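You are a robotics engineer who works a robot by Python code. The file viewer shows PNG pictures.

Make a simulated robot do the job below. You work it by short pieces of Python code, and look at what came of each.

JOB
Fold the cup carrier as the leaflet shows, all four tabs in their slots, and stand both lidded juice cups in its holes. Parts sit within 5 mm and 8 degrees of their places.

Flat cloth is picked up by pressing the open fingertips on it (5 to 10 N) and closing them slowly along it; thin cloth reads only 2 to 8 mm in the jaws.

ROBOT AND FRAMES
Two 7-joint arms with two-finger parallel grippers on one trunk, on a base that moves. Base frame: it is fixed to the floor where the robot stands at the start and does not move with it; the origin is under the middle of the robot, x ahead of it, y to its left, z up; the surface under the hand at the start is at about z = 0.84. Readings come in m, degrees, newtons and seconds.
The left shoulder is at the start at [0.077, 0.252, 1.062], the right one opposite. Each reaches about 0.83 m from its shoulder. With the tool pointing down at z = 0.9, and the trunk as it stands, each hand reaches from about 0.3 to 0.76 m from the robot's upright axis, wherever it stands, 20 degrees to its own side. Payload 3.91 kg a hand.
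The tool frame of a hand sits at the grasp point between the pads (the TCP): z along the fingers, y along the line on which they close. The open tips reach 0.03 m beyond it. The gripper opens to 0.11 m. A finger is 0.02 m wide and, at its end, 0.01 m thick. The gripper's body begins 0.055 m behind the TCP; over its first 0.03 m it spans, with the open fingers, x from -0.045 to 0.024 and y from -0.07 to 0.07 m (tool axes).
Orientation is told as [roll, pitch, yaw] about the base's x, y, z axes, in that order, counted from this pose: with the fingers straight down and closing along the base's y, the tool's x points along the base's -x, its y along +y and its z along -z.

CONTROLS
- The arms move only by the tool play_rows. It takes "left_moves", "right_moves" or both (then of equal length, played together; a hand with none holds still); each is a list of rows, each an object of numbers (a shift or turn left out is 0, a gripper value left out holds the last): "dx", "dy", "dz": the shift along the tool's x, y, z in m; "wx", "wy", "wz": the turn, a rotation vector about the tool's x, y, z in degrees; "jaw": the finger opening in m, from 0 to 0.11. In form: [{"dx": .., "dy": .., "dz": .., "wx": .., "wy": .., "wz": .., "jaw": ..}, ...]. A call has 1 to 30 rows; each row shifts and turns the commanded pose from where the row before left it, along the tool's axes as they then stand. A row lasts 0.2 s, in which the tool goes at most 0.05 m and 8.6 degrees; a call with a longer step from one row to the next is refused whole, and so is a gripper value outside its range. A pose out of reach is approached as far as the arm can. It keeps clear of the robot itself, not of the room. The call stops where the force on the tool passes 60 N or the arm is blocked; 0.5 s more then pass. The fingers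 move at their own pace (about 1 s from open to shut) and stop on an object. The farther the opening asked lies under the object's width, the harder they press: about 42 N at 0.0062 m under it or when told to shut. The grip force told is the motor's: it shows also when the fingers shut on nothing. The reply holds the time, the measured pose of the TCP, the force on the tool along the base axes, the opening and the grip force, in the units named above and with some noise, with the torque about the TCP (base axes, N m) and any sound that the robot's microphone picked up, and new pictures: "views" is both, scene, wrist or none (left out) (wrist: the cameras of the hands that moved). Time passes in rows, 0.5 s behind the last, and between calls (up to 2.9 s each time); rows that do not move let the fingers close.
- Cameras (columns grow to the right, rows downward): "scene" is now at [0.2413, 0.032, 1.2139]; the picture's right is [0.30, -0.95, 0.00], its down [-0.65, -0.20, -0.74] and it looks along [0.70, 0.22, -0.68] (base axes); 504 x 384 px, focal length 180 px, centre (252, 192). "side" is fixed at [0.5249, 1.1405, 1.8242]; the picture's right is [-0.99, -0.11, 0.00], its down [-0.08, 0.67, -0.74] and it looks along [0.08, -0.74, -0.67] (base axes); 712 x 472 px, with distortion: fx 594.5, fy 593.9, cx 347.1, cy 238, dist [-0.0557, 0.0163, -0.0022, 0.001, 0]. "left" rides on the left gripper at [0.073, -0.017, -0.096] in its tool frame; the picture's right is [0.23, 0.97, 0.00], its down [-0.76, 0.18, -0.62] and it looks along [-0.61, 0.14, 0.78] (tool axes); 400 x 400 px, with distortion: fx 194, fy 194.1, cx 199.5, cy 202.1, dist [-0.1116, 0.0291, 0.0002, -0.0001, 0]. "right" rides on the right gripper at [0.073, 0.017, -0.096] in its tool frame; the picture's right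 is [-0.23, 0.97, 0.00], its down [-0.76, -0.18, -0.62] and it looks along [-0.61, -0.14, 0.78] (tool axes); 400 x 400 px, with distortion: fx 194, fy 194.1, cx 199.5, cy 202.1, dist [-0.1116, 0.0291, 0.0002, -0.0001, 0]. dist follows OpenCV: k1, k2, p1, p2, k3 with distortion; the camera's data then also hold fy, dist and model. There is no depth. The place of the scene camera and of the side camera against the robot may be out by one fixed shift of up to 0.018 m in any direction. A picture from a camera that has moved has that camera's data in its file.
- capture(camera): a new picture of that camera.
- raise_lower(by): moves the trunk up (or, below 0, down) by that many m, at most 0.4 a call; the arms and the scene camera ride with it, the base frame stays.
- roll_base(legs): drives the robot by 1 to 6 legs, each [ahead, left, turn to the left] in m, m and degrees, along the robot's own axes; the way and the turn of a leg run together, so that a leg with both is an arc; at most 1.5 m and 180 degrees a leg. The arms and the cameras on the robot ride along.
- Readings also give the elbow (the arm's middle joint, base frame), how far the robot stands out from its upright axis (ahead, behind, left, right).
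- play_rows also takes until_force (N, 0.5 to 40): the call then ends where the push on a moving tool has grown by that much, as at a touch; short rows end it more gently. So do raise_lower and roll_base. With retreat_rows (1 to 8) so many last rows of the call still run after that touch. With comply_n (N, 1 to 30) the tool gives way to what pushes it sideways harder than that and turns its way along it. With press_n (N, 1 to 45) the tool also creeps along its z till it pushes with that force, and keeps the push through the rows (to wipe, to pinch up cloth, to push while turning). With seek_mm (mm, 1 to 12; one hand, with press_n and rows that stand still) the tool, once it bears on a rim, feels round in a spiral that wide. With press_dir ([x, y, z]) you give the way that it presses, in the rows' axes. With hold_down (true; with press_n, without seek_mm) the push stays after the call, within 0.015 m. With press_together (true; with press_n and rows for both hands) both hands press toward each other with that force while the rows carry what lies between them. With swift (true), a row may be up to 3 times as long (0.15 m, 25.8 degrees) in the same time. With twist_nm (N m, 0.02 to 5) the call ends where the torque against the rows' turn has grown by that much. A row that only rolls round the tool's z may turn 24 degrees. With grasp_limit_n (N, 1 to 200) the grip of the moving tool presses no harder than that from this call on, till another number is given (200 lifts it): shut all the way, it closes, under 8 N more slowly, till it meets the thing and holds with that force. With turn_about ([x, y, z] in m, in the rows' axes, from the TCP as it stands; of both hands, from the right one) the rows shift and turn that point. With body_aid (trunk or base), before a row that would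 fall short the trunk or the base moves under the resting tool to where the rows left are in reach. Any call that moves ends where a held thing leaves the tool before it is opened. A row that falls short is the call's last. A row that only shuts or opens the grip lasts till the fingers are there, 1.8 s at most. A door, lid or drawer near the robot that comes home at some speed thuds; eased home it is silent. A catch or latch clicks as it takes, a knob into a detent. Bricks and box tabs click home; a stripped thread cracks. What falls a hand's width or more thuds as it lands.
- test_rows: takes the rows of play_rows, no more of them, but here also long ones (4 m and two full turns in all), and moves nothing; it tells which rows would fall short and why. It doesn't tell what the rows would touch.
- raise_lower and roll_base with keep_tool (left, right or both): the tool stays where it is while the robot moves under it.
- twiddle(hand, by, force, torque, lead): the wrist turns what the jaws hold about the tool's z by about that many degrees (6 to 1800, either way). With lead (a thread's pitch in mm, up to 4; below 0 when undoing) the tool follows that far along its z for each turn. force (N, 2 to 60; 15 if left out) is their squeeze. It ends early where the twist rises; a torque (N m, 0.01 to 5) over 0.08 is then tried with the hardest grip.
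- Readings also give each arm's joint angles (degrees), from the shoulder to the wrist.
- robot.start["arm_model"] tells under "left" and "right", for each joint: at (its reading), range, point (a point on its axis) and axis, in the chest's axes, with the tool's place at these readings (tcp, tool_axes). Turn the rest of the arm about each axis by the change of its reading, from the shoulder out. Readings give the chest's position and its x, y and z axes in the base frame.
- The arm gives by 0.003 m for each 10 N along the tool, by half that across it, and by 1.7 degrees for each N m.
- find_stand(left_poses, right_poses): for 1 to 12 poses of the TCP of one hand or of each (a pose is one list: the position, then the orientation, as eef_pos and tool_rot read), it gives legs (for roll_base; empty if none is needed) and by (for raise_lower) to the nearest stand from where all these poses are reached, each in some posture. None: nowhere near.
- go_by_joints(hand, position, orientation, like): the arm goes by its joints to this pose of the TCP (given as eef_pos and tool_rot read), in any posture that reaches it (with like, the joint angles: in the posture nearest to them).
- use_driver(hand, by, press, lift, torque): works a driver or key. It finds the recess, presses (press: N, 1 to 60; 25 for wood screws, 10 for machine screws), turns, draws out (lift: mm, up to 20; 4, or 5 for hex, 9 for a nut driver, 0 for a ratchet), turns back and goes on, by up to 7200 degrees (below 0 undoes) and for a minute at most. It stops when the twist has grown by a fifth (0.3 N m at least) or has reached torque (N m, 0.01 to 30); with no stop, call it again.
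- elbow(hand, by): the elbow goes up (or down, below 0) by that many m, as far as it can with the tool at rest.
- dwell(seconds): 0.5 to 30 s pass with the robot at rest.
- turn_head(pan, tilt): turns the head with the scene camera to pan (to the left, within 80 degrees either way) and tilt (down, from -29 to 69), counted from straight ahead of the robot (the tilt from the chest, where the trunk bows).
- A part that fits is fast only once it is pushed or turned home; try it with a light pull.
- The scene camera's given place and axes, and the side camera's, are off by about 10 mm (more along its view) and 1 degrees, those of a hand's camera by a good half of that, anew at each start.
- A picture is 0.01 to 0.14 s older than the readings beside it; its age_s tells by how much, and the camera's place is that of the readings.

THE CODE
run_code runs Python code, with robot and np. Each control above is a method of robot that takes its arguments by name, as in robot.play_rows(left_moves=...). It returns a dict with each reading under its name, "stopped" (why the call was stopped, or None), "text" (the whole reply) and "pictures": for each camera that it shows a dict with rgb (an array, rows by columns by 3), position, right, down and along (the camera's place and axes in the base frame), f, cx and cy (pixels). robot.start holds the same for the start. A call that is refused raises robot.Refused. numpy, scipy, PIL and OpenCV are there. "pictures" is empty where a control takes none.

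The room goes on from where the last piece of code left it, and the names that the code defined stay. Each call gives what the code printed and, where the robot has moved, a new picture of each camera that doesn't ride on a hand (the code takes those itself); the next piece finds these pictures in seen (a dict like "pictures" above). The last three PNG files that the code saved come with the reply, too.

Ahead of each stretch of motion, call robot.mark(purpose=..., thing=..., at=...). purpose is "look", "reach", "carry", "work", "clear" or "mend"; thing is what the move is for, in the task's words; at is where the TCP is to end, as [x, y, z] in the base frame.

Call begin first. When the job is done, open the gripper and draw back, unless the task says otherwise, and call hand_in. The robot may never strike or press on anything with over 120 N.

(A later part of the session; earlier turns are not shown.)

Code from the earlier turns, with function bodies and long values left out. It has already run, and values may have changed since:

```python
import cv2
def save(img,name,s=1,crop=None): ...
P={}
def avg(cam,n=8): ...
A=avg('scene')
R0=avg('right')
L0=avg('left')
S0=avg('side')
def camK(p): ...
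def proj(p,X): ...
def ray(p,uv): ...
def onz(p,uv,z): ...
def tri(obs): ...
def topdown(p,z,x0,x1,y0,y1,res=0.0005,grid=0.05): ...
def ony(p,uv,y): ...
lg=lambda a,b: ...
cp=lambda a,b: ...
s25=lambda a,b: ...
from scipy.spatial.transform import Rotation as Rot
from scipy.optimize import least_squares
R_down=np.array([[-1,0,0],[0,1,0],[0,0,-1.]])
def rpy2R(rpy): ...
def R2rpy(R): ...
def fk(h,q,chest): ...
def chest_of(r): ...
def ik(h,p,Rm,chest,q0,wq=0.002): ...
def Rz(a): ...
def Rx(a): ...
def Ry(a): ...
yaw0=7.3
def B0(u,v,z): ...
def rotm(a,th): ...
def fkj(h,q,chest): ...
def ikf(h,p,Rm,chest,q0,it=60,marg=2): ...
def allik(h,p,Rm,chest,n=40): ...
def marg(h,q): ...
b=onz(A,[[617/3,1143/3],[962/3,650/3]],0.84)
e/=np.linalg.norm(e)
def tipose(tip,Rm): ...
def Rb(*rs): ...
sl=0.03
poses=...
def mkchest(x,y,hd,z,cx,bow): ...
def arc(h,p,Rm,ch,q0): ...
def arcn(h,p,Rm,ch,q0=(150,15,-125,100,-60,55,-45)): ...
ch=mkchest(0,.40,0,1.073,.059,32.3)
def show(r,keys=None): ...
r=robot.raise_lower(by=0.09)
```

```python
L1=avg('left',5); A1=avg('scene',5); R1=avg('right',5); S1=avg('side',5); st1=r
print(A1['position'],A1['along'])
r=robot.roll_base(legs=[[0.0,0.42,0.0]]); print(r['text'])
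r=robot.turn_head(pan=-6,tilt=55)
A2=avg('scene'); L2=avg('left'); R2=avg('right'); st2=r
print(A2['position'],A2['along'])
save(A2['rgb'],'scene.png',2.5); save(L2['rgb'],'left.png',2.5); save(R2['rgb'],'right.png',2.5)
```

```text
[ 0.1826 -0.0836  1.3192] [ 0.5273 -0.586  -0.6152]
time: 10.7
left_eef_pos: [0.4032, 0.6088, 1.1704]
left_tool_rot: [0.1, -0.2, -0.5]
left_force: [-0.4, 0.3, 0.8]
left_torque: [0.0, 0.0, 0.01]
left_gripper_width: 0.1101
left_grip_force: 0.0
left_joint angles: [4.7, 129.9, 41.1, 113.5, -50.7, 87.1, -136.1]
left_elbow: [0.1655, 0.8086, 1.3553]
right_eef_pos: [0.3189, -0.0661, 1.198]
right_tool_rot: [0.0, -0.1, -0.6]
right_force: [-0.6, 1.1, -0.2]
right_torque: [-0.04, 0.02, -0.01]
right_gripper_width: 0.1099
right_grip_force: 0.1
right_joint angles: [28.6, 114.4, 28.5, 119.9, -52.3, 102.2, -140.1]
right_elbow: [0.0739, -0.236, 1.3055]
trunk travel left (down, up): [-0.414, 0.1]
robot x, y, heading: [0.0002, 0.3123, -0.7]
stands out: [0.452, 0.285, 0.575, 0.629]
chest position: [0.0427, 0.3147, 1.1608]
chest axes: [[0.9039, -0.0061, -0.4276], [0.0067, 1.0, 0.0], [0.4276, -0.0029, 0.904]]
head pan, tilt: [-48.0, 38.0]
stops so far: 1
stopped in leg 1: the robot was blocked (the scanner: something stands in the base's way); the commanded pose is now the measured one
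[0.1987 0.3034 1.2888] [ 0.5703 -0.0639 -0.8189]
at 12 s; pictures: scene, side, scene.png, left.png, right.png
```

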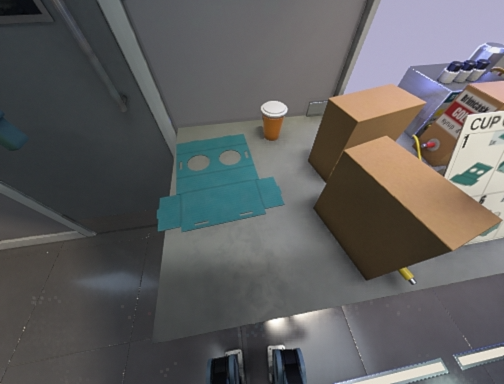

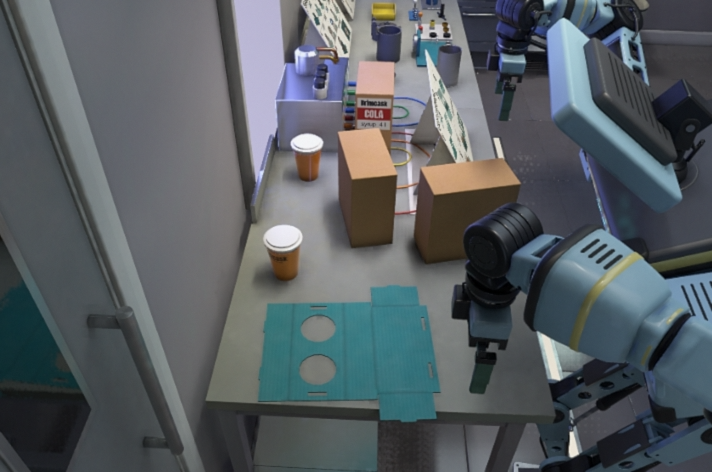

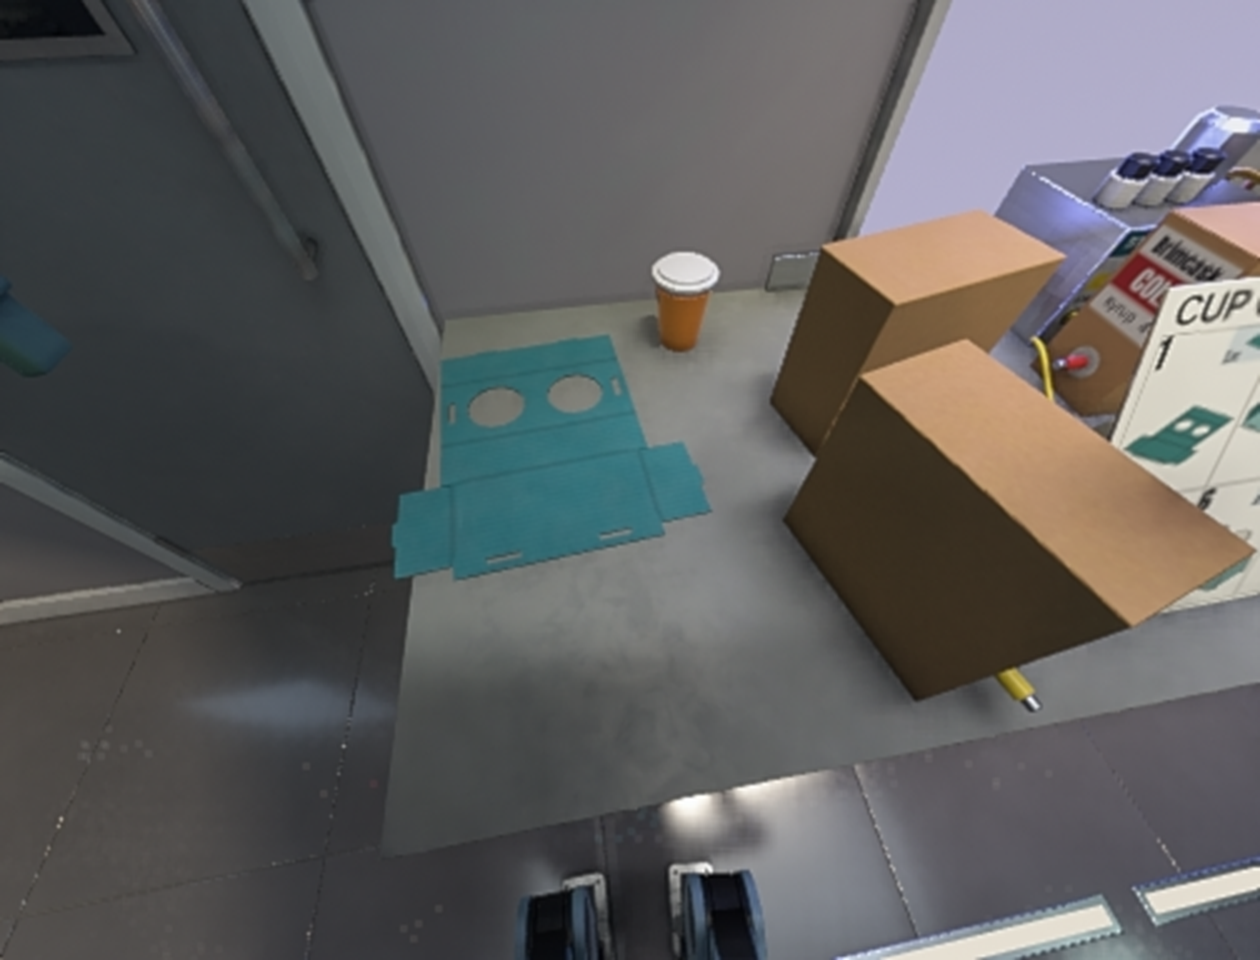

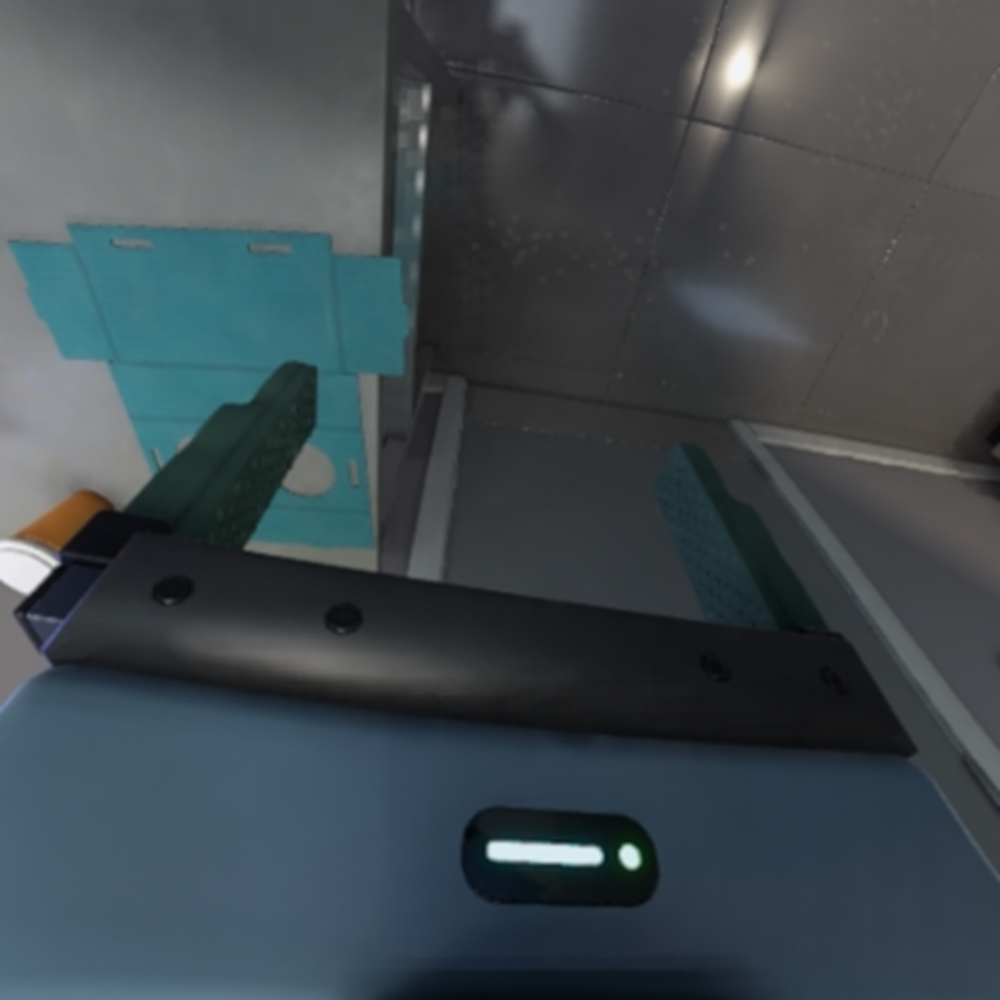

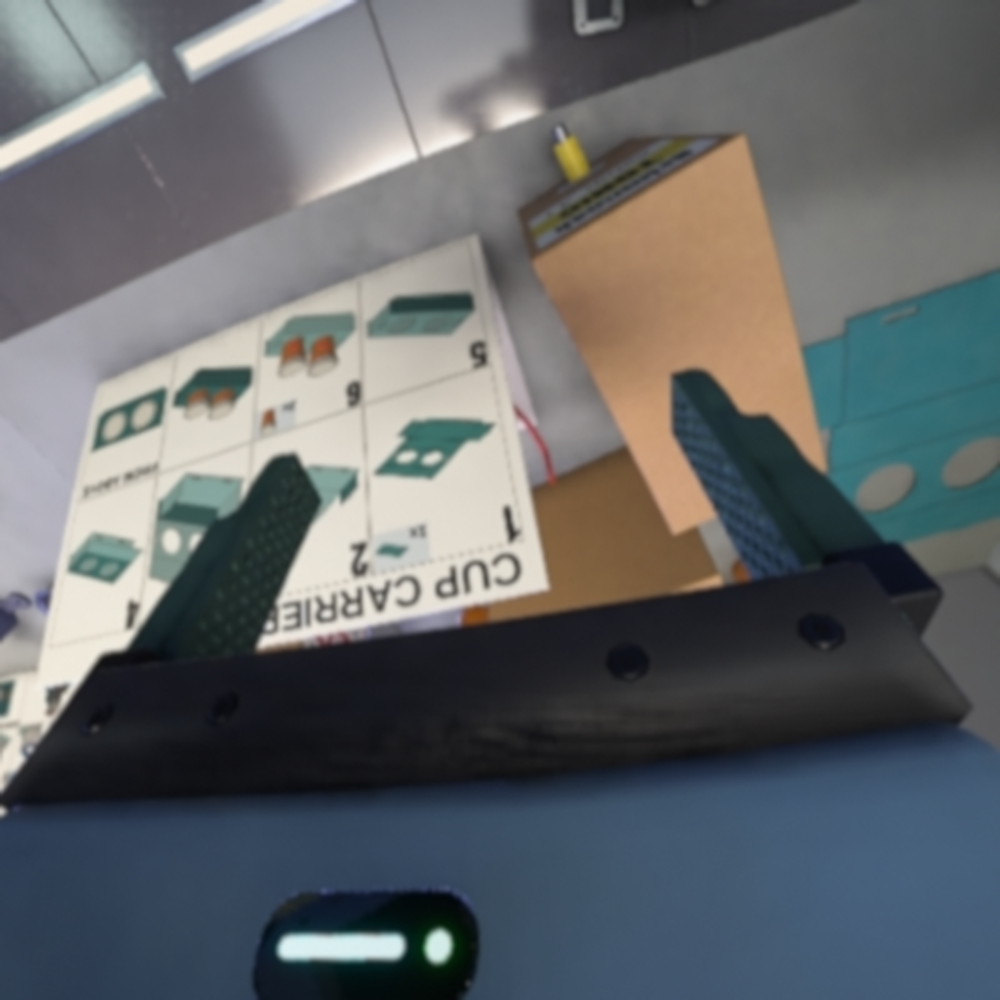

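```python
def toolpose(r,h): return np.array(r[h+'_eef_pos']),rpy2R(r[h+'_tool_rot'])
def overlay(p,segs,s=4,crop=None,col=(255,0,0),img=None):
    im=p['rgb'] if img is None else img
    x0,y0,x1,y1=crop if crop else (0,0,im.shape[1],im.shape[0])
    im=cv2.resize(np.ascontiguousarray(im[y0:y1,x0:x1]),None,fx=s,fy=s,interpolation=cv2.INTER_CUBIC)
    for sg in segs:
        sg=np.array(sg,float); pts=np.concatenate([np.linspace(sg[i],sg[i+1],8) for i in range(len(sg)-1)])
        uv=proj(p,pts)
        if (uv<-1000).any(): continue
        uv=(uv-[x0,y0]+0.5)*s-0.5
        cv2.polylines(im,[np.round(uv*8).astype(np.int32)],False,col,1,cv2.LINE_AA,3)
    return im
def fingersegs(p,Rm,w):
    out=[]
    for sg in (-1,1):
        y=sg*w/2; y2=sg*(w/2+.01)
        out.append([p+Rm@np.array(a) for a in [(-.01,y,-.03),(-.01,y,.03),(.01,y,.03),(.01,y,-.03)]])
        out.append([p+Rm@np.array(a) for a in [(.01,y,.03),(.01,y2,.03),(.01,y2,0)]])
    return out
gam=lambda im,g=0.55:(255*(im/255.)**g).astype(np.uint8)
save(overlay(L0,fingersegs(*toolpose(robot.start,'left'),.11),5,(50,120,330,270),img=gam(L0['rgb'])),'a.png')
save(overlay(R2,fingersegs(*toolpose(st2,'right'),.11),5,(60,120,340,270),img=gam(R2['rgb'])),'b.png')
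```

```text
at 12 s; pictures: a.png, b.png
```

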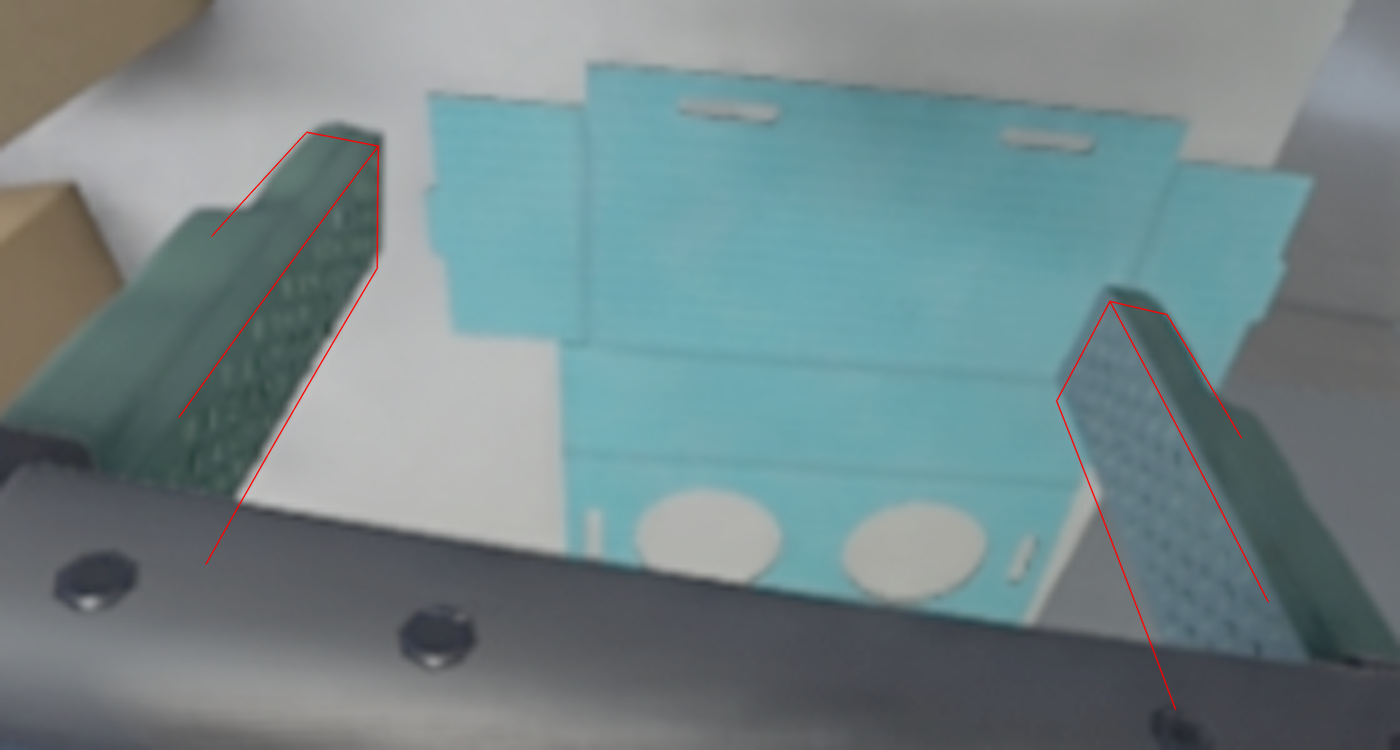

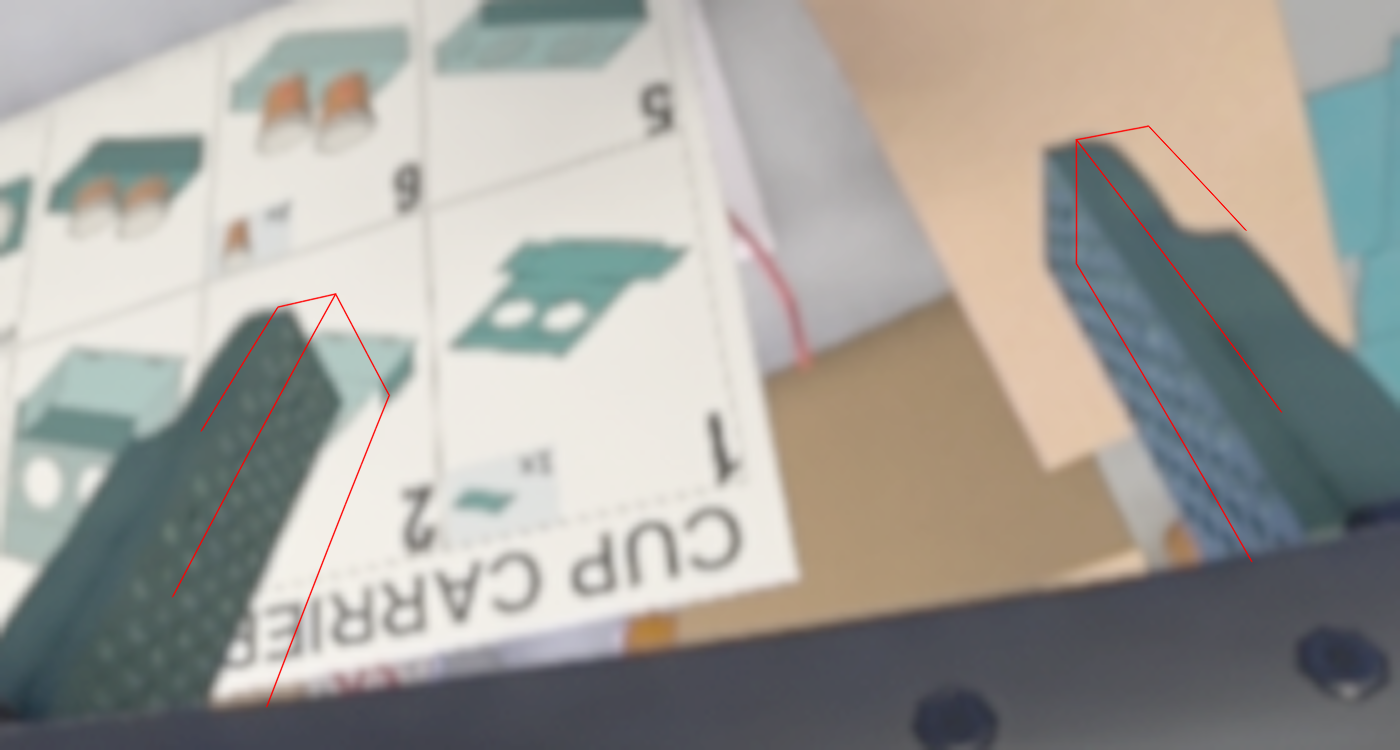

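```python
from scipy.ndimage import map_coordinates
CAL={c:np.zeros(6) for c in ('left','right','scene','side')}
def corr(p,cam,cal=None):
    c=CAL[cam] if cal is None else cal
    K,d,Rm,pos=camK(p); q=dict(p)
    q['position']=pos+Rm.T@c[:3]
    R2_=Rot.from_rotvec(c[3:6]).as_matrix()@Rm
    if len(c)>6:
        R2_=Rot.from_rotvec(c[9:12]).as_matrix()@R2_; q['position']=q['position']+Rm.T@c[6:9]
    q['right'],q['down'],q['along']=R2_
    return q
D0=dict(x=0.433,y=0.36,yaw=7.3,zt=0.84,Lb=0.121,Wb=0.11,f0=0.016,f1=0.120,Hf=0.056,Ww=0.1225,u2=0.181,u3=0.289,u4=0.346,uh=0.235,vh=0.0525,rh=0.036,us=0.0135,vs=0.058,sw=0.0035,sl=0.018,vt=0.11,tb=0.004)
TH=0.003
def edgepts(D):
    E=[]
    def seg(a,b,n,k):
        for t in np.linspace(0,1,k): E.append((a[0]+(b[0]-a[0])*t,a[1]+(b[1]-a[1])*t,n[0],n[1]))
    seg((0,-.1),(0,.1),(-1,0),20)
    for s in (-1,1):
        vo=s*(D['Wb']+D['Hf'])
        seg((D['f0'],s*.12),(D['f0'],s*.157),(-1,0),7)
        seg((D['f1'],s*.132),(D['f1'],s*.157),(1,0),6)
        seg((.025,vo),(.042,vo),(0,s),4); seg((.094,vo),(.112,vo),(0,s),4)
        seg((.061,vo+s*D['tb']),(.075,vo+s*D['tb']),(0,s),3)
        seg((.005,s*D['Wb']),(.008,s*D['Wb']),(0,s),2)
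        seg((.135,s*D['Ww']),(.335,s*D['Ww']),(0,s),20)
        seg((D['u4'],s*.085),(D['u4'],s*.113),(1,0),4)
        for a in np.linspace(0,2*np.pi,20,endpoint=False):
            E.append((D['uh']+D['rh']*np.cos(a),s*D['vh']+D['rh']*np.sin(a),-np.cos(a),-np.sin(a)))
    seg((D['u4'],-.033),(D['u4'],.033),(1,0),7)
    return np.array(E)
def bl2w(D,uvz):
    uvz=np.asarray(uvz,float); return uvz@Rz(D['yaw']).T+np.array([D['x'],D['y'],D['zt']])
def edges_px(D,p):
    E=edgepts(D); X=bl2w(D,np.c_[E[:,:2],np.full(len(E),TH)]); N=np.c_[E[:,2:],np.zeros(len(E))]@Rz(D['yaw']).T
    facing=((p['position']-X)*N).sum(1)>0; X[facing,2]-=0.3*TH
    T=np.cross([0,0,1],N); a=proj(p,X); t=proj(p,X+T*1e-3)-a; n=proj(p,X+N*1e-3)-a
    nn=np.c_[-t[:,1],t[:,0]]; nn/=np.linalg.norm(nn,axis=1,keepdims=True)+1e-12; nn*=np.sign((nn*n).sum(1))[:,None]
    return a,nn
def teal(p):
    f=p.get('f32',p['rgb'].astype(np.float32)); return (f[...,1]+f[...,2])/2-f[...,0], f.mean(2)
def measure(D,p,w=3):
    T,Y=teal(p); a,n=edges_px(D,p); out=[]; ts=np.arange(-w-2,w+2.01,.25)
    for i in range(len(a)):
        pts=a[i]+ts[:,None]*n[i]
        if pts.min()<2 or pts[:,0].max()>T.shape[1]-3 or pts[:,1].max()>T.shape[0]-3: continue
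        pr=map_coordinates(T,pts[:,::-1].T,order=1); yy=map_coordinates(Y,pts[:,::-1].T,order=1)
        hi=pr[:5].mean(); lo=pr[-5:].mean()
        if hi<35 or lo>0.3*hi or lo<-15 or yy[:5].mean()<60 or yy[-5:].mean()<45: continue
        m=(hi+lo)/2; k=np.where((pr[:-1]>=m)&(pr[1:]<m))[0]
        if len(k)!=1: continue
        k=k[0]; t=ts[k]+.25*(pr[k]-m)/(pr[k]-pr[k+1]); out.append((i,*(a[i]+t*n[i]),*n[i]))
    return np.array(out).reshape(-1,5)
def outline(D,z=TH):
    W,f0,f1,H,Ww=D['Wb'],D['f0'],D['f1'],D['Hf'],D['Ww']
    half=[(0,W),(f0,W),(f0,W+H),(f1,W+H),(f1,W),(D['Lb'],W),(D['Lb'],Ww),(D['u4'],Ww)]
    pts=half+[(u,-v) for u,v in half[::-1]]+[half[0]]
    segs=[[(u,v,z) for u,v in pts]]
    for s in (-1,1): segs.append([(D['uh']+D['rh']*np.cos(a),s*D['vh']+D['rh']*np.sin(a),z) for a in np.linspace(0,2*np.pi,25)])
    return [bl2w(D,s) for s in segs]
# manual corner clicks for a first fit
def f5(off,a,b,s=5): return [off[0]+(a+.5)/s-.5,off[1]+(b+.5)/s-.5]
FP={'left':[((.01,-.055,.03),f5((50,120),383,133)),((-.01,-.055,.03),f5((50,120),381,250)),((.01,.055,.03),f5((50,120),1107,286)),((-.01,.055,.03),f5((50,120),1058,380))],
    'right':[((.01,-.055,.03),f5((60,120),294,308)),((-.01,-.055,.03),f5((60,120),342,402)),((.01,.055,.03),f5((60,120),1044,149)),((-.01,.055,.03),f5((60,120),1046,264))]}
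def toolcam(h):
    s=-1 if h=='left' else 1
    p=L0 if h=='left' else R0; tp,tR=toolpose(robot.start,h)
    q={k:p[k] for k in ('f','fy','cx','cy','dist')}
    q['position']=tR.T@(p['position']-tp)
    for k in ('right','down','along'): q[k]=tR.T@p[k]
    return q
TC={h:toolcam(h) for h in ('left','right')}; print(TC)
for nm,p,st,h in (('L1',L1,st1,'left'),('L2',L2,st2,'left'),('R1',R1,st1,'right'),('R2',R2,st2,'right')):
    tp,tR=toolpose(st,h); print(nm,tR.T@(p['position']-tp),tR.T@p['along'])
s6=lambda a,b:f5((245,275),a,b,6); s25=lambda a,b:f5((0,0),a,b,2.5)
# corners: front-left, front-right, Lflap front, Lflap rear, Rflap front, Rflap rear, far-left, far-right
def corners(D):
    W,H=D['Wb'],D['Hf']; return bl2w(D,[(0,W,TH),(0,-W,TH),(D['f0'],W+H,TH),(D['f1'],W+H,TH),(D['f0'],-W-H,TH),(D['f1'],-W-H,TH),(D['u4'],D['Ww'],TH),(D['u4'],-D['Ww'],TH)])
VIEWS=[('side',S0,{0:s6(1172,704),1:s6(1088,183),2:s6(1151,862),3:s6(812,869),4:s6(1030,70),5:s6(754,74),6:s6(80,756),7:s6(136,172)}),
('left',L0,{0:f5((50,120),1187,121),1:f5((50,120),587,65),2:f5((50,120),1313,177),4:f5((50,120),427,94),5:f5((50,120),454,332)}),
('left',L2,{0:s25(331,235),1:s25(68,224),2:s25(401,257),3:s25(405,375),4:s25(8,241),5:s25(63,358),6:s25(374,550)}),
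('scene',A2,{0:s25(454,578),1:s25(664,535),2:s25(394,578),3:s25(399,494),4:s25(711,512),5:s25(684,442),6:s25(442,360),7:s25(611,336)}),
('scene',P['scene'],{0:s25(275,560),1:s25(486,594),2:s25(236,541),3:s25(305,474),4:s25(554,589),5:s25(577,508),6:s25(439,383),7:s25(588,396)}),
('right',R2,{1:s25(846,319)})]
cams=['left','right','scene','side']
def solve(D,keys,views,meas=None):
    nv=len(views)
    def unpack(x):
        d=dict(D); d.update(zip(keys,x[:len(keys)])); o=len(keys)
        cal={c:x[o+6*i:o+6*i+6] for i,c in enumerate(cams)}; o+=24
        return d,cal,x[o:].reshape(nv,6)
    def f(x):
        d,cal,pv=unpack(x); res=[]
        for j,(c,p,cl) in enumerate(views):
            q=corr(p,c,np.r_[cal[c],pv[j]])
            if meas is None:
                C=proj(q,corners(d))
                for k,uv in cl.items(): res+=list((C[k]-uv)/0.7)
            elif len(meas[j]):
                m=meas[j]; a,_=edges_px(d,q); e=((a[m[:,0].astype(int)]-m[:,1:3])*m[:,3:5]).sum(1)/0.4
                res+=list(np.sign(e)*np.sqrt(2*(np.sqrt(1+e*e)-1)))
            res+=list(pv[j][:3]/0.0007)+list(pv[j][3:]/np.radians(0.1))
        for c in cams:
            s=0.6 if c in TC else 1
            res+=list(cal[c][:3]/(0.007*s))+list(cal[c][3:]/np.radians(0.7*s))
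            if c in TC:
                q=corr(TC[c],c,cal[c])
                for X,uv in FP[c]: res+=list((proj(q,np.array(X))-uv)/0.4)
        res+=[(d[k]-D0[k])/0.01 for k in keys if k not in('x','y','yaw')]
        return np.array(res)
    x0=np.r_[[D[k] for k in keys],np.concatenate([CAL[c] for c in cams]),np.zeros(6*nv)]
    s=least_squares(f,x0,x_scale='jac'); d,cal,pv=unpack(s.x); CAL.update(cal)
    cov=np.linalg.inv(s.jac.T@s.jac); print('cost',round(s.cost,1),len(s.fun),{k:(round(d[k],4),round(float(np.sqrt(cov[i,i])),4)) for i,k in enumerate(keys)})
    return d,pv
D,pv=solve(D0,['x','y','yaw','zt','Wb','f0','f1','Ww','u4'],VIEWS)
VIEWS.append(('left',L1,{})); pv=np.r_[pv,np.zeros((1,6))]
KE=['x','y','yaw','zt','Wb','f0','f1','Hf','Ww','u4','uh','vh','rh','tb']
for it in range(3):
    MS=[measure(D,corr(p,c,np.r_[CAL[c],pv[j]]),3 if it==0 else 2) for j,(c,p,_) in enumerate(VIEWS)]; print([len(m) for m in MS])
    D,pv=solve(D,KE,VIEWS,MS)
for c in cams: print(c,CAL[c][:3]*1000,np.degrees(CAL[c][3:]))
print(pv[:,:3]*1000)
save(overlay(corr(S0,'side'),outline(D),6,(245,275,455,430)),'a.png')
save(overlay(corr(L1,'left'),outline(D)+fingersegs(*toolpose(st1,'left'),.11),5,(50,90,330,270)),'b.png')
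save(overlay(corr(A2,'scene'),outline(D),8,(145,120,300,245)),'c.png')
```

```text
{'left': {'f': 194.0, 'fy': 194.1, 'cx': 199.5, 'cy': 202.1, 'dist': array([-0.1116,  0.0291,  0.0002, -0.0001,  0.    ]), 'position': array([ 0.0734, -0.0169, -0.0957]), 'right': array([0.2301, 0.9732, 0.0005]), 'down': array([-0.7608,  0.1801, -0.6235]), 'along': array([-0.6069,  0.1431,  0.7819])}, 'right': {'f': 194.0, 'fy': 194.1, 'cx': 199.5, 'cy': 202.1, 'dist': array([-0.1116,  0.0291,  0.0002, -0.0001,  0.    ]), 'position': array([ 0.0721,  0.016 , -0.0944]), 'right': array([-0.227 ,  0.9739, -0.0011]), 'down': array([-0.7614, -0.1782, -0.6234]), 'along': array([-0.6074, -0.1406,  0.782 ])}}
L1 [ 0.0746 -0.0153 -0.095 ] [-0.6072  0.1416  0.7818]
L2 [ 0.0746 -0.0161 -0.0981] [-0.6044  0.1415  0.7841]
R1 [ 0.0722  0.0161 -0.0972] [-0.6077 -0.1413  0.7814]
R2 [ 0.072   0.0161 -0.0948] [-0.608  -0.1396  0.7816]
cost 55.3 156 {'x': (np.float64(0.4358), 0.0014), 'y': (np.float64(0.3622), 0.0012), 'yaw': (np.float64(7.8474), 0.1898), 'zt': (np.float64(0.8384), 0.0018), 'Wb': (np.float64(0.1124), 0.0006), 'f0': (np.float64(0.0146), 0.0007), 'f1': (np.float64(0.1191), 0.0009), 'Ww': (np.float64(0.1231), 0.0009), 'u4': (np.float64(0.3493), 0.0017)}
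[145, 107, 110, 154, 144, 58, 142]
cost 102.6 953 {'x': (np.float64(0.4364), 0.0007), 'y': (np.float64(0.3617), 0.0006), 'yaw': (np.float64(7.871), 0.1034), 'zt': (np.float64(0.8379), 0.0012), 'Wb': (np.float64(0.1115), 0.0003), 'f0': (np.float64(0.0156), 0.0001), 'f1': (np.float64(0.1195), 0.0003), 'Hf': (np.float64(0.0582), 0.0003), 'Ww': (np.float64(0.1242), 0.0003), 'u4': (np.float64(0.3498), 0.0009), 'uh': (np.float64(0.2374), 0.0006), 'vh': (np.float64(0.0528), 0.0002), 'rh': (np.float64(0.0369), 0.0001), 'tb': (np.float64(0.005), 0.0002)}
[157, 113, 117, 154, 145, 58, 149]
cost 92.3 986 {'x': (np.float64(0.4364), 0.0007), 'y': (np.float64(0.3617), 0.0006), 'yaw': (np.float64(7.8665), 0.1029), 'zt': (np.float64(0.8378), 0.0012), 'Wb': (np.float64(0.1115), 0.0003), 'f0': (np.float64(0.0156), 0.0001), 'f1': (np.float64(0.1196), 0.0003), 'Hf': (np.float64(0.0582), 0.0003), 'Ww': (np.float64(0.1243), 0.0003), 'u4': (np.float64(0.3499), 0.0009), 'uh': (np.float64(0.2375), 0.0006), 'vh': (np.float64(0.0529), 0.0002), 'rh': (np.float64(0.037), 0.0001), 'tb': (np.float64(0.0051), 0.0002)}
[157, 113, 117, 154, 145, 58, 149]
cost 91.8 986 {'x': (np.float64(0.4364), 0.0007), 'y': (np.float64(0.3617), 0.0006), 'yaw': (np.float64(7.8659), 0.1029), 'zt': (np.float64(0.8377), 0.0012), 'Wb': (np.float64(0.1115), 0.0003), 'f0': (np.float64(0.0156), 0.0001), 'f1': (np.float64(0.1196), 0.0003), 'Hf': (np.float64(0.0582), 0.0003), 'Ww': (np.float64(0.1243), 0.0003), 'u4': (np.float64(0.3499), 0.0009), 'uh': (np.float64(0.2375), 0.0006), 'vh': (np.float64(0.0529), 0.0002), 'rh': (np.float64(0.037), 0.0001), 'tb': (np.float64(0.0051), 0.0002)}
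left [-0.4537  2.2761 -1.4346] [ 0.1682 -0.0215 -0.2073]
right [ 5.7507 -0.4805  2.8129] [-0.3533 -0.1267  0.0763]
scene [-7.0878 -7.2611 28.5066] [-0.3304  0.5159  0.4565]
side [-2.6289  2.6389  3.6371] [-0.3911 -0.0443  0.1336]
[[-0.0263  0.0264  0.0364]
 [-0.3135 -0.4884 -0.2257]
 [-0.1186  0.3553  0.1478]
 [-0.4751  0.4352 -0.2481]
 [ 0.4042 -0.5078  0.5332]
 [ 0.1159 -0.1457  0.0113]
 [ 0.0306 -0.0892 -0.3396]]
at 12 s; pictures: a.png, b.png, c.png
```

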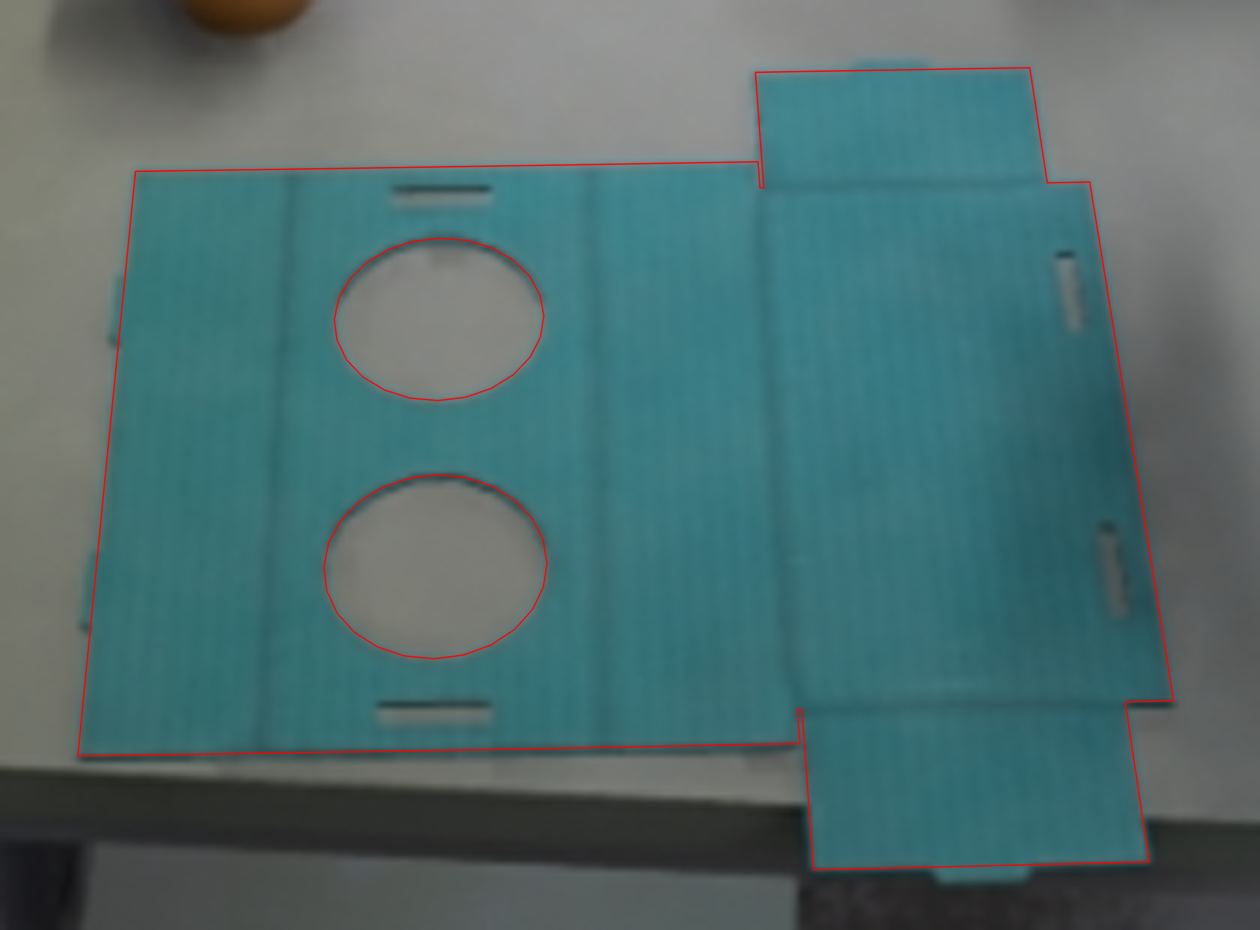

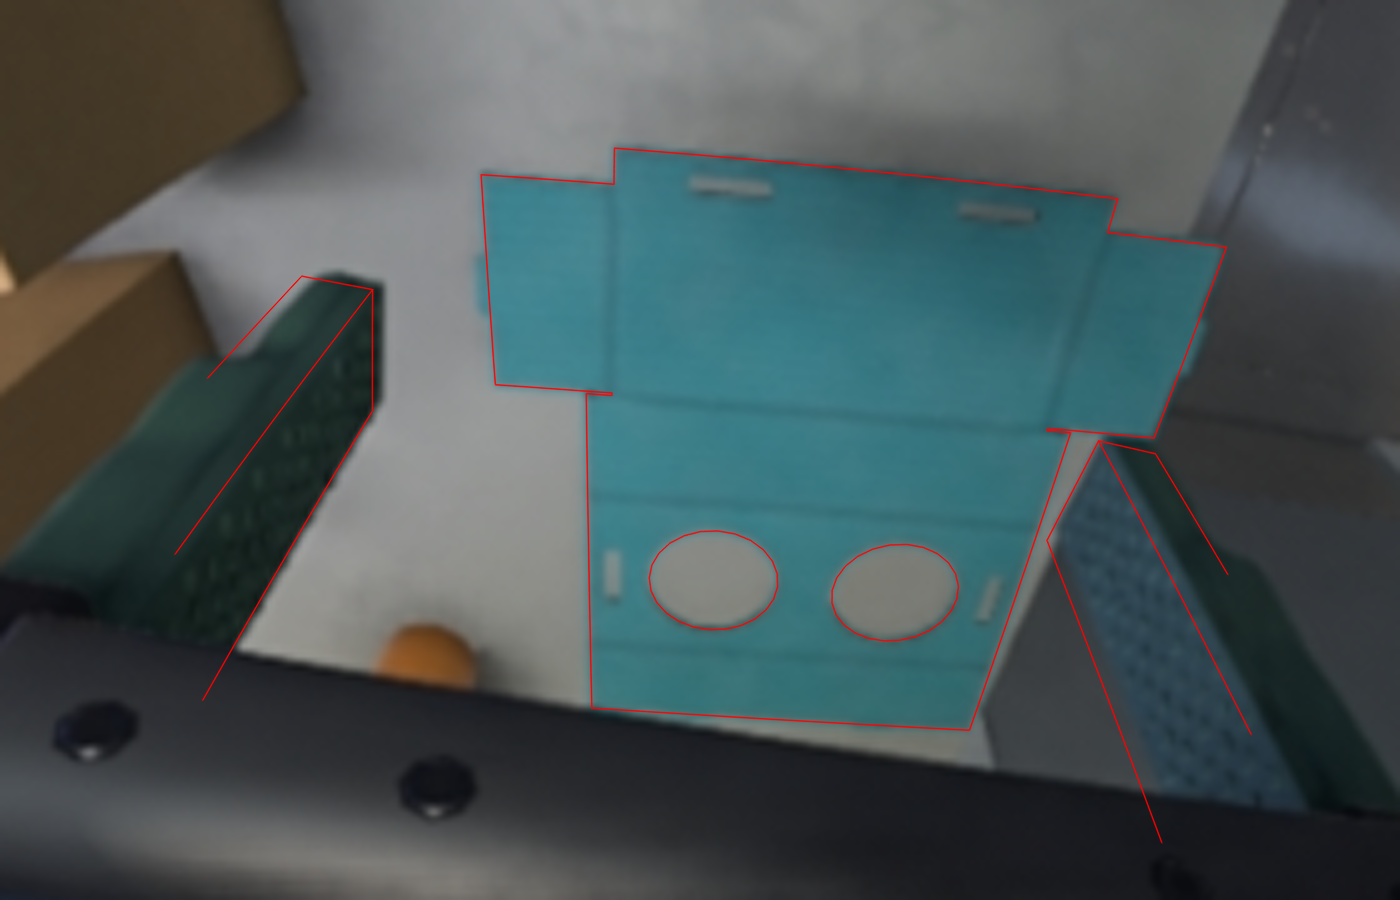

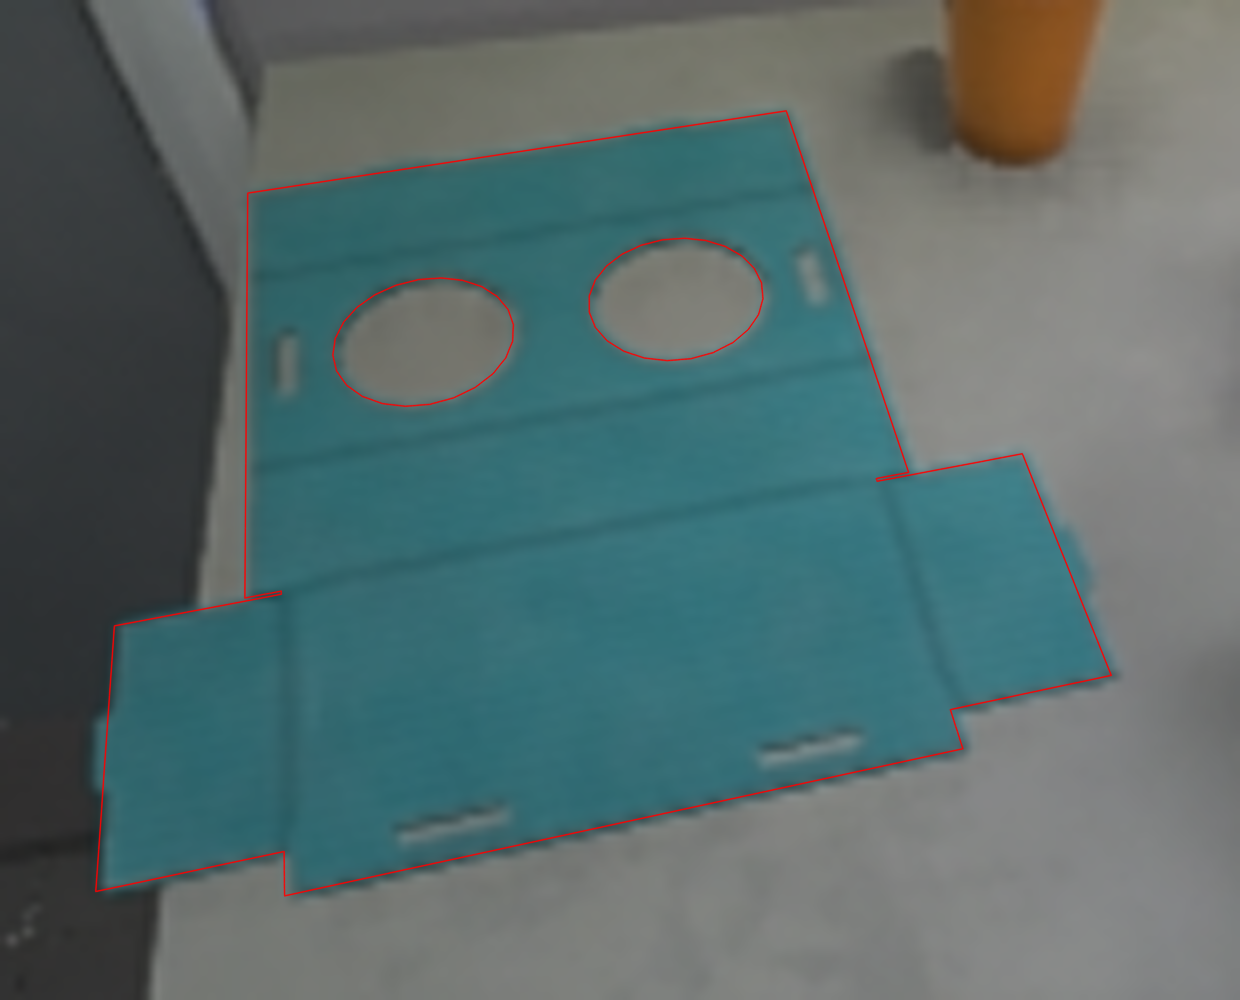

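```python
def avg(cam,n=8):
    ps=[];rr=[]
    for i in range(n):
        r_=robot.capture(camera=cam); ps.append(r_['pictures'][cam]); rr.append(r_)
    p=dict(ps[-1]); p['f32']=np.mean([q['rgb'].astype(np.float32) for q in ps],0); p['rgb']=np.clip(p['f32'],0,255).astype(np.uint8)
    for k in ('position','right','down','along'): p[k]=np.mean([q[k] for q in ps],0)
    p['sd']=np.std([q['position'] for q in ps],0); p['keys']=list(rr[0].keys()); p['rr']=rr
    return p
t=avg('left',10); print(t['sd'],t['keys'],t['position'],L2['position'])
def rect(p,D,z,u0,u1,v0,v1,res=0.0003,grid=0.02):
    us=np.arange(u1,u0,-res); vs=np.arange(v1,v0,-res); V,U=np.meshgrid(vs,us)
    uv=proj(p,bl2w(D,np.stack([U,V,np.full_like(U,z)],-1))).astype(np.float32)
    im=cv2.remap(p['rgb'],uv[...,0],uv[...,1],cv2.INTER_CUBIC); raw=im.copy()
    if grid:
        for g in np.arange(np.ceil(u0/grid)*grid,u1-1e-6,grid):
            r_=min(len(us)-1,int(round((u1-g)/res))); im[r_,::6]=(255,255,0); cv2.putText(im,'%d'%round(g*1000),(2,r_-2),0,0.45,(255,255,0),1)
        for g in np.arange(np.ceil(v0/grid)*grid,v1-1e-6,grid):
            c_=min(len(vs)-1,int(round((v1-g)/res))); im[::6,c_]=(255,255,0); cv2.putText(im,'%d'%round(g*1000),(c_+2,12),0,0.45,(255,255,0),1)
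    return im,raw,us,vs
im,raw,us,vs=rect(corr(S0,'side'),D,TH,-0.02,0.37,-0.19,0.19,0.00033); save(im,'a.png')
g=raw[...,1].astype(float)
pr=g[:,(np.abs(vs)<0.012)].mean(1)
for a,b in ((.11,.13),(.17,.195),(.28,.305)):
    m=(us>a)&(us<b); print('crease u',us[m][np.argmin(pr[m])])
pr=g[(us>.03)&(us<.11)].mean(0)
for a,b in ((.1,.125),(-.125,-.1)):
    m=(vs>a)&(vs<b); print('crease v',vs[m][np.argmin(pr[m])])
```

```text
[0. 0. 0.] ['stopped', 'text', 'taken', 'pictures'] [0.3281 0.5932 1.2682] [0.3281 0.5932 1.2682]
crease u 0.12250000000000227
crease u 0.18157000000000173
crease u 0.2924500000000007
crease v 0.11179000000000072
crease v -0.11194999999999722
at 12 s; pictures: a.png
```

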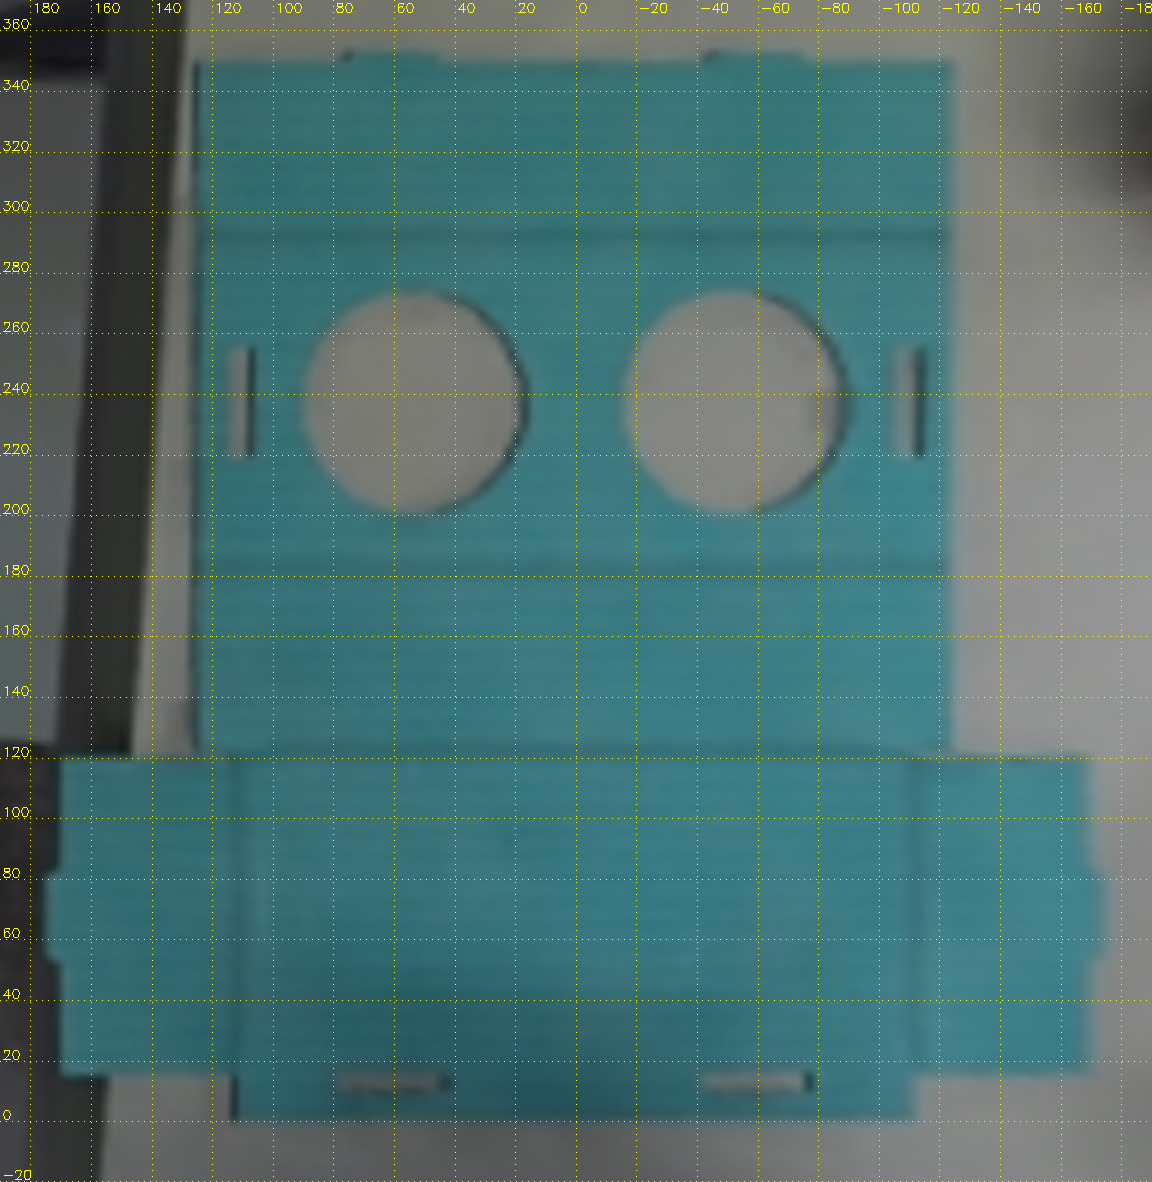

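```python
for h,s in (('left',-1),('right',1)): TC[h]['position']=np.array([.073,s*.017,-.096])
D,pv=solve(D,KE,VIEWS,MS)
D.update(Lb=0.1225,u2=0.1825,u3=0.2925)
for c in cams: print(c,CAL[c][:3]*1000,np.degrees(CAL[c][3:]))
cS0,cA2,cA,cA1,cR2,cP=corr(S0,'side'),corr(A2,'scene'),corr(A,'scene'),corr(A1,'scene'),corr(R2,'right'),corr(P['scene'],'scene')
print('leaflet TL',tri([(cA2,s25(1168,288)),(cA,f5((0,0),178,592,3)),(cR2,s25(549,587))]))
print('box1',tri([(cS0,cp(778,380)),(cA2,s25(861,375))]),tri([(cS0,cp(721,270)),(cA2,s25(968,340)),(cR2,s25(674,534))]),tri([(cA2,s25(1131,626)),(cR2,s25(745,135))]),tri([(cA2,s25(1251,551)),(cR2,s25(533,258))]))
print('box2',tri([(cS0,cp(447,319)),(cA2,s25(822,247))]),tri([(cS0,cp(627,299)),(cA2,s25(897,304))]),tri([(cS0,cp(391,128)),(cA2,s25(982,211))]),tri([(cS0,cp(556,114)),(cA2,s25(1064,258))]))
print('cup1',tri([(cS0,cp(171,542)),(cA2,s25(685,267)),(cP,s25(654,341))]))
print('handle',tri([(cS0,[385/2.2,985/2.2]),(cA2,s25(308,266))]))
print('table far corner',onz(cS0,[[455/2.2,880/2.2]],D['zt']),onz(cA2,[s25(444,319),s25(383,856)],D['zt']))
```

```text
cost 92.3 986 {'x': (np.float64(0.4362), 0.0007), 'y': (np.float64(0.3617), 0.0006), 'yaw': (np.float64(7.8917), 0.1032), 'zt': (np.float64(0.8373), 0.0012), 'Wb': (np.float64(0.1115), 0.0003), 'f0': (np.float64(0.0156), 0.0001), 'f1': (np.float64(0.1196), 0.0003), 'Hf': (np.float64(0.0582), 0.0003), 'Ww': (np.float64(0.1244), 0.0003), 'u4': (np.float64(0.35), 0.0009), 'uh': (np.float64(0.2376), 0.0006), 'vh': (np.float64(0.0529), 0.0002), 'rh': (np.float64(0.037), 0.0001), 'tb': (np.float64(0.0051), 0.0002)}
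left [-0.3199  1.8222 -1.3772] [ 0.1661 -0.0298 -0.1888]
right [ 4.5686 -0.4173  4.6686] [-0.4048 -0.2655  0.0657]
scene [-6.9563 -6.9006 28.6267] [-0.327   0.5339  0.4757]
side [-2.1599  3.072   3.5619] [-0.3943 -0.0279  0.1515]
leaflet TL (array([ 0.4594, -0.0687,  1.1016]), [array([-0.1, -0.6]), array([-3.7,  3.2]), array([-2.4,  0.9])])
box1 (array([0.4556, 0.1175, 1.0451]), [array([-0.1, -0.7]), array([-0.6,  0.6])]) (array([0.4872, 0.0201, 1.046 ]), [array([ 0.4, -0.6]), array([-1.3, -0.2]), array([-0.6, -0.5])]) (array([0.2673, 0.057 , 1.047 ]), [array([-0.5, -0.7]), array([-0.1, -0.9])]) (array([ 0.2983, -0.0397,  1.0457]), [array([-0., -0.]), array([-0., -0.])])
box2 (array([0.637 , 0.0819, 1.0437]), [array([-0. , -0.6]), array([-0.4,  0.5])]) (array([0.5394, 0.0513, 1.0437]), [array([-0. , -0.6]), array([-0.6,  0.5])]) (array([ 0.6926, -0.1128,  1.0428]), [array([ 0.1, -0.6]), array([-0.6,  0.5])]) (array([ 0.5928, -0.1356,  1.0449]), [array([ 0. , -0.2]), array([-0.3,  0.2])])
cup1 (array([0.778 , 0.1826, 0.9518]), [array([0.1, 0. ]), array([-0.1,  0.1]), array([ 0.1, -0.1])])
handle (array([0.8583, 0.6924, 0.9355]), [array([-1.1, -1.8]), array([-0.5,  0.9])])
table far corner [[0.863  0.5419 0.8373]] [[0.8688 0.5416 0.8373]
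 [0.2061 0.495  0.8373]]
at 12 s; pictures: none, as the robot has not moved
```

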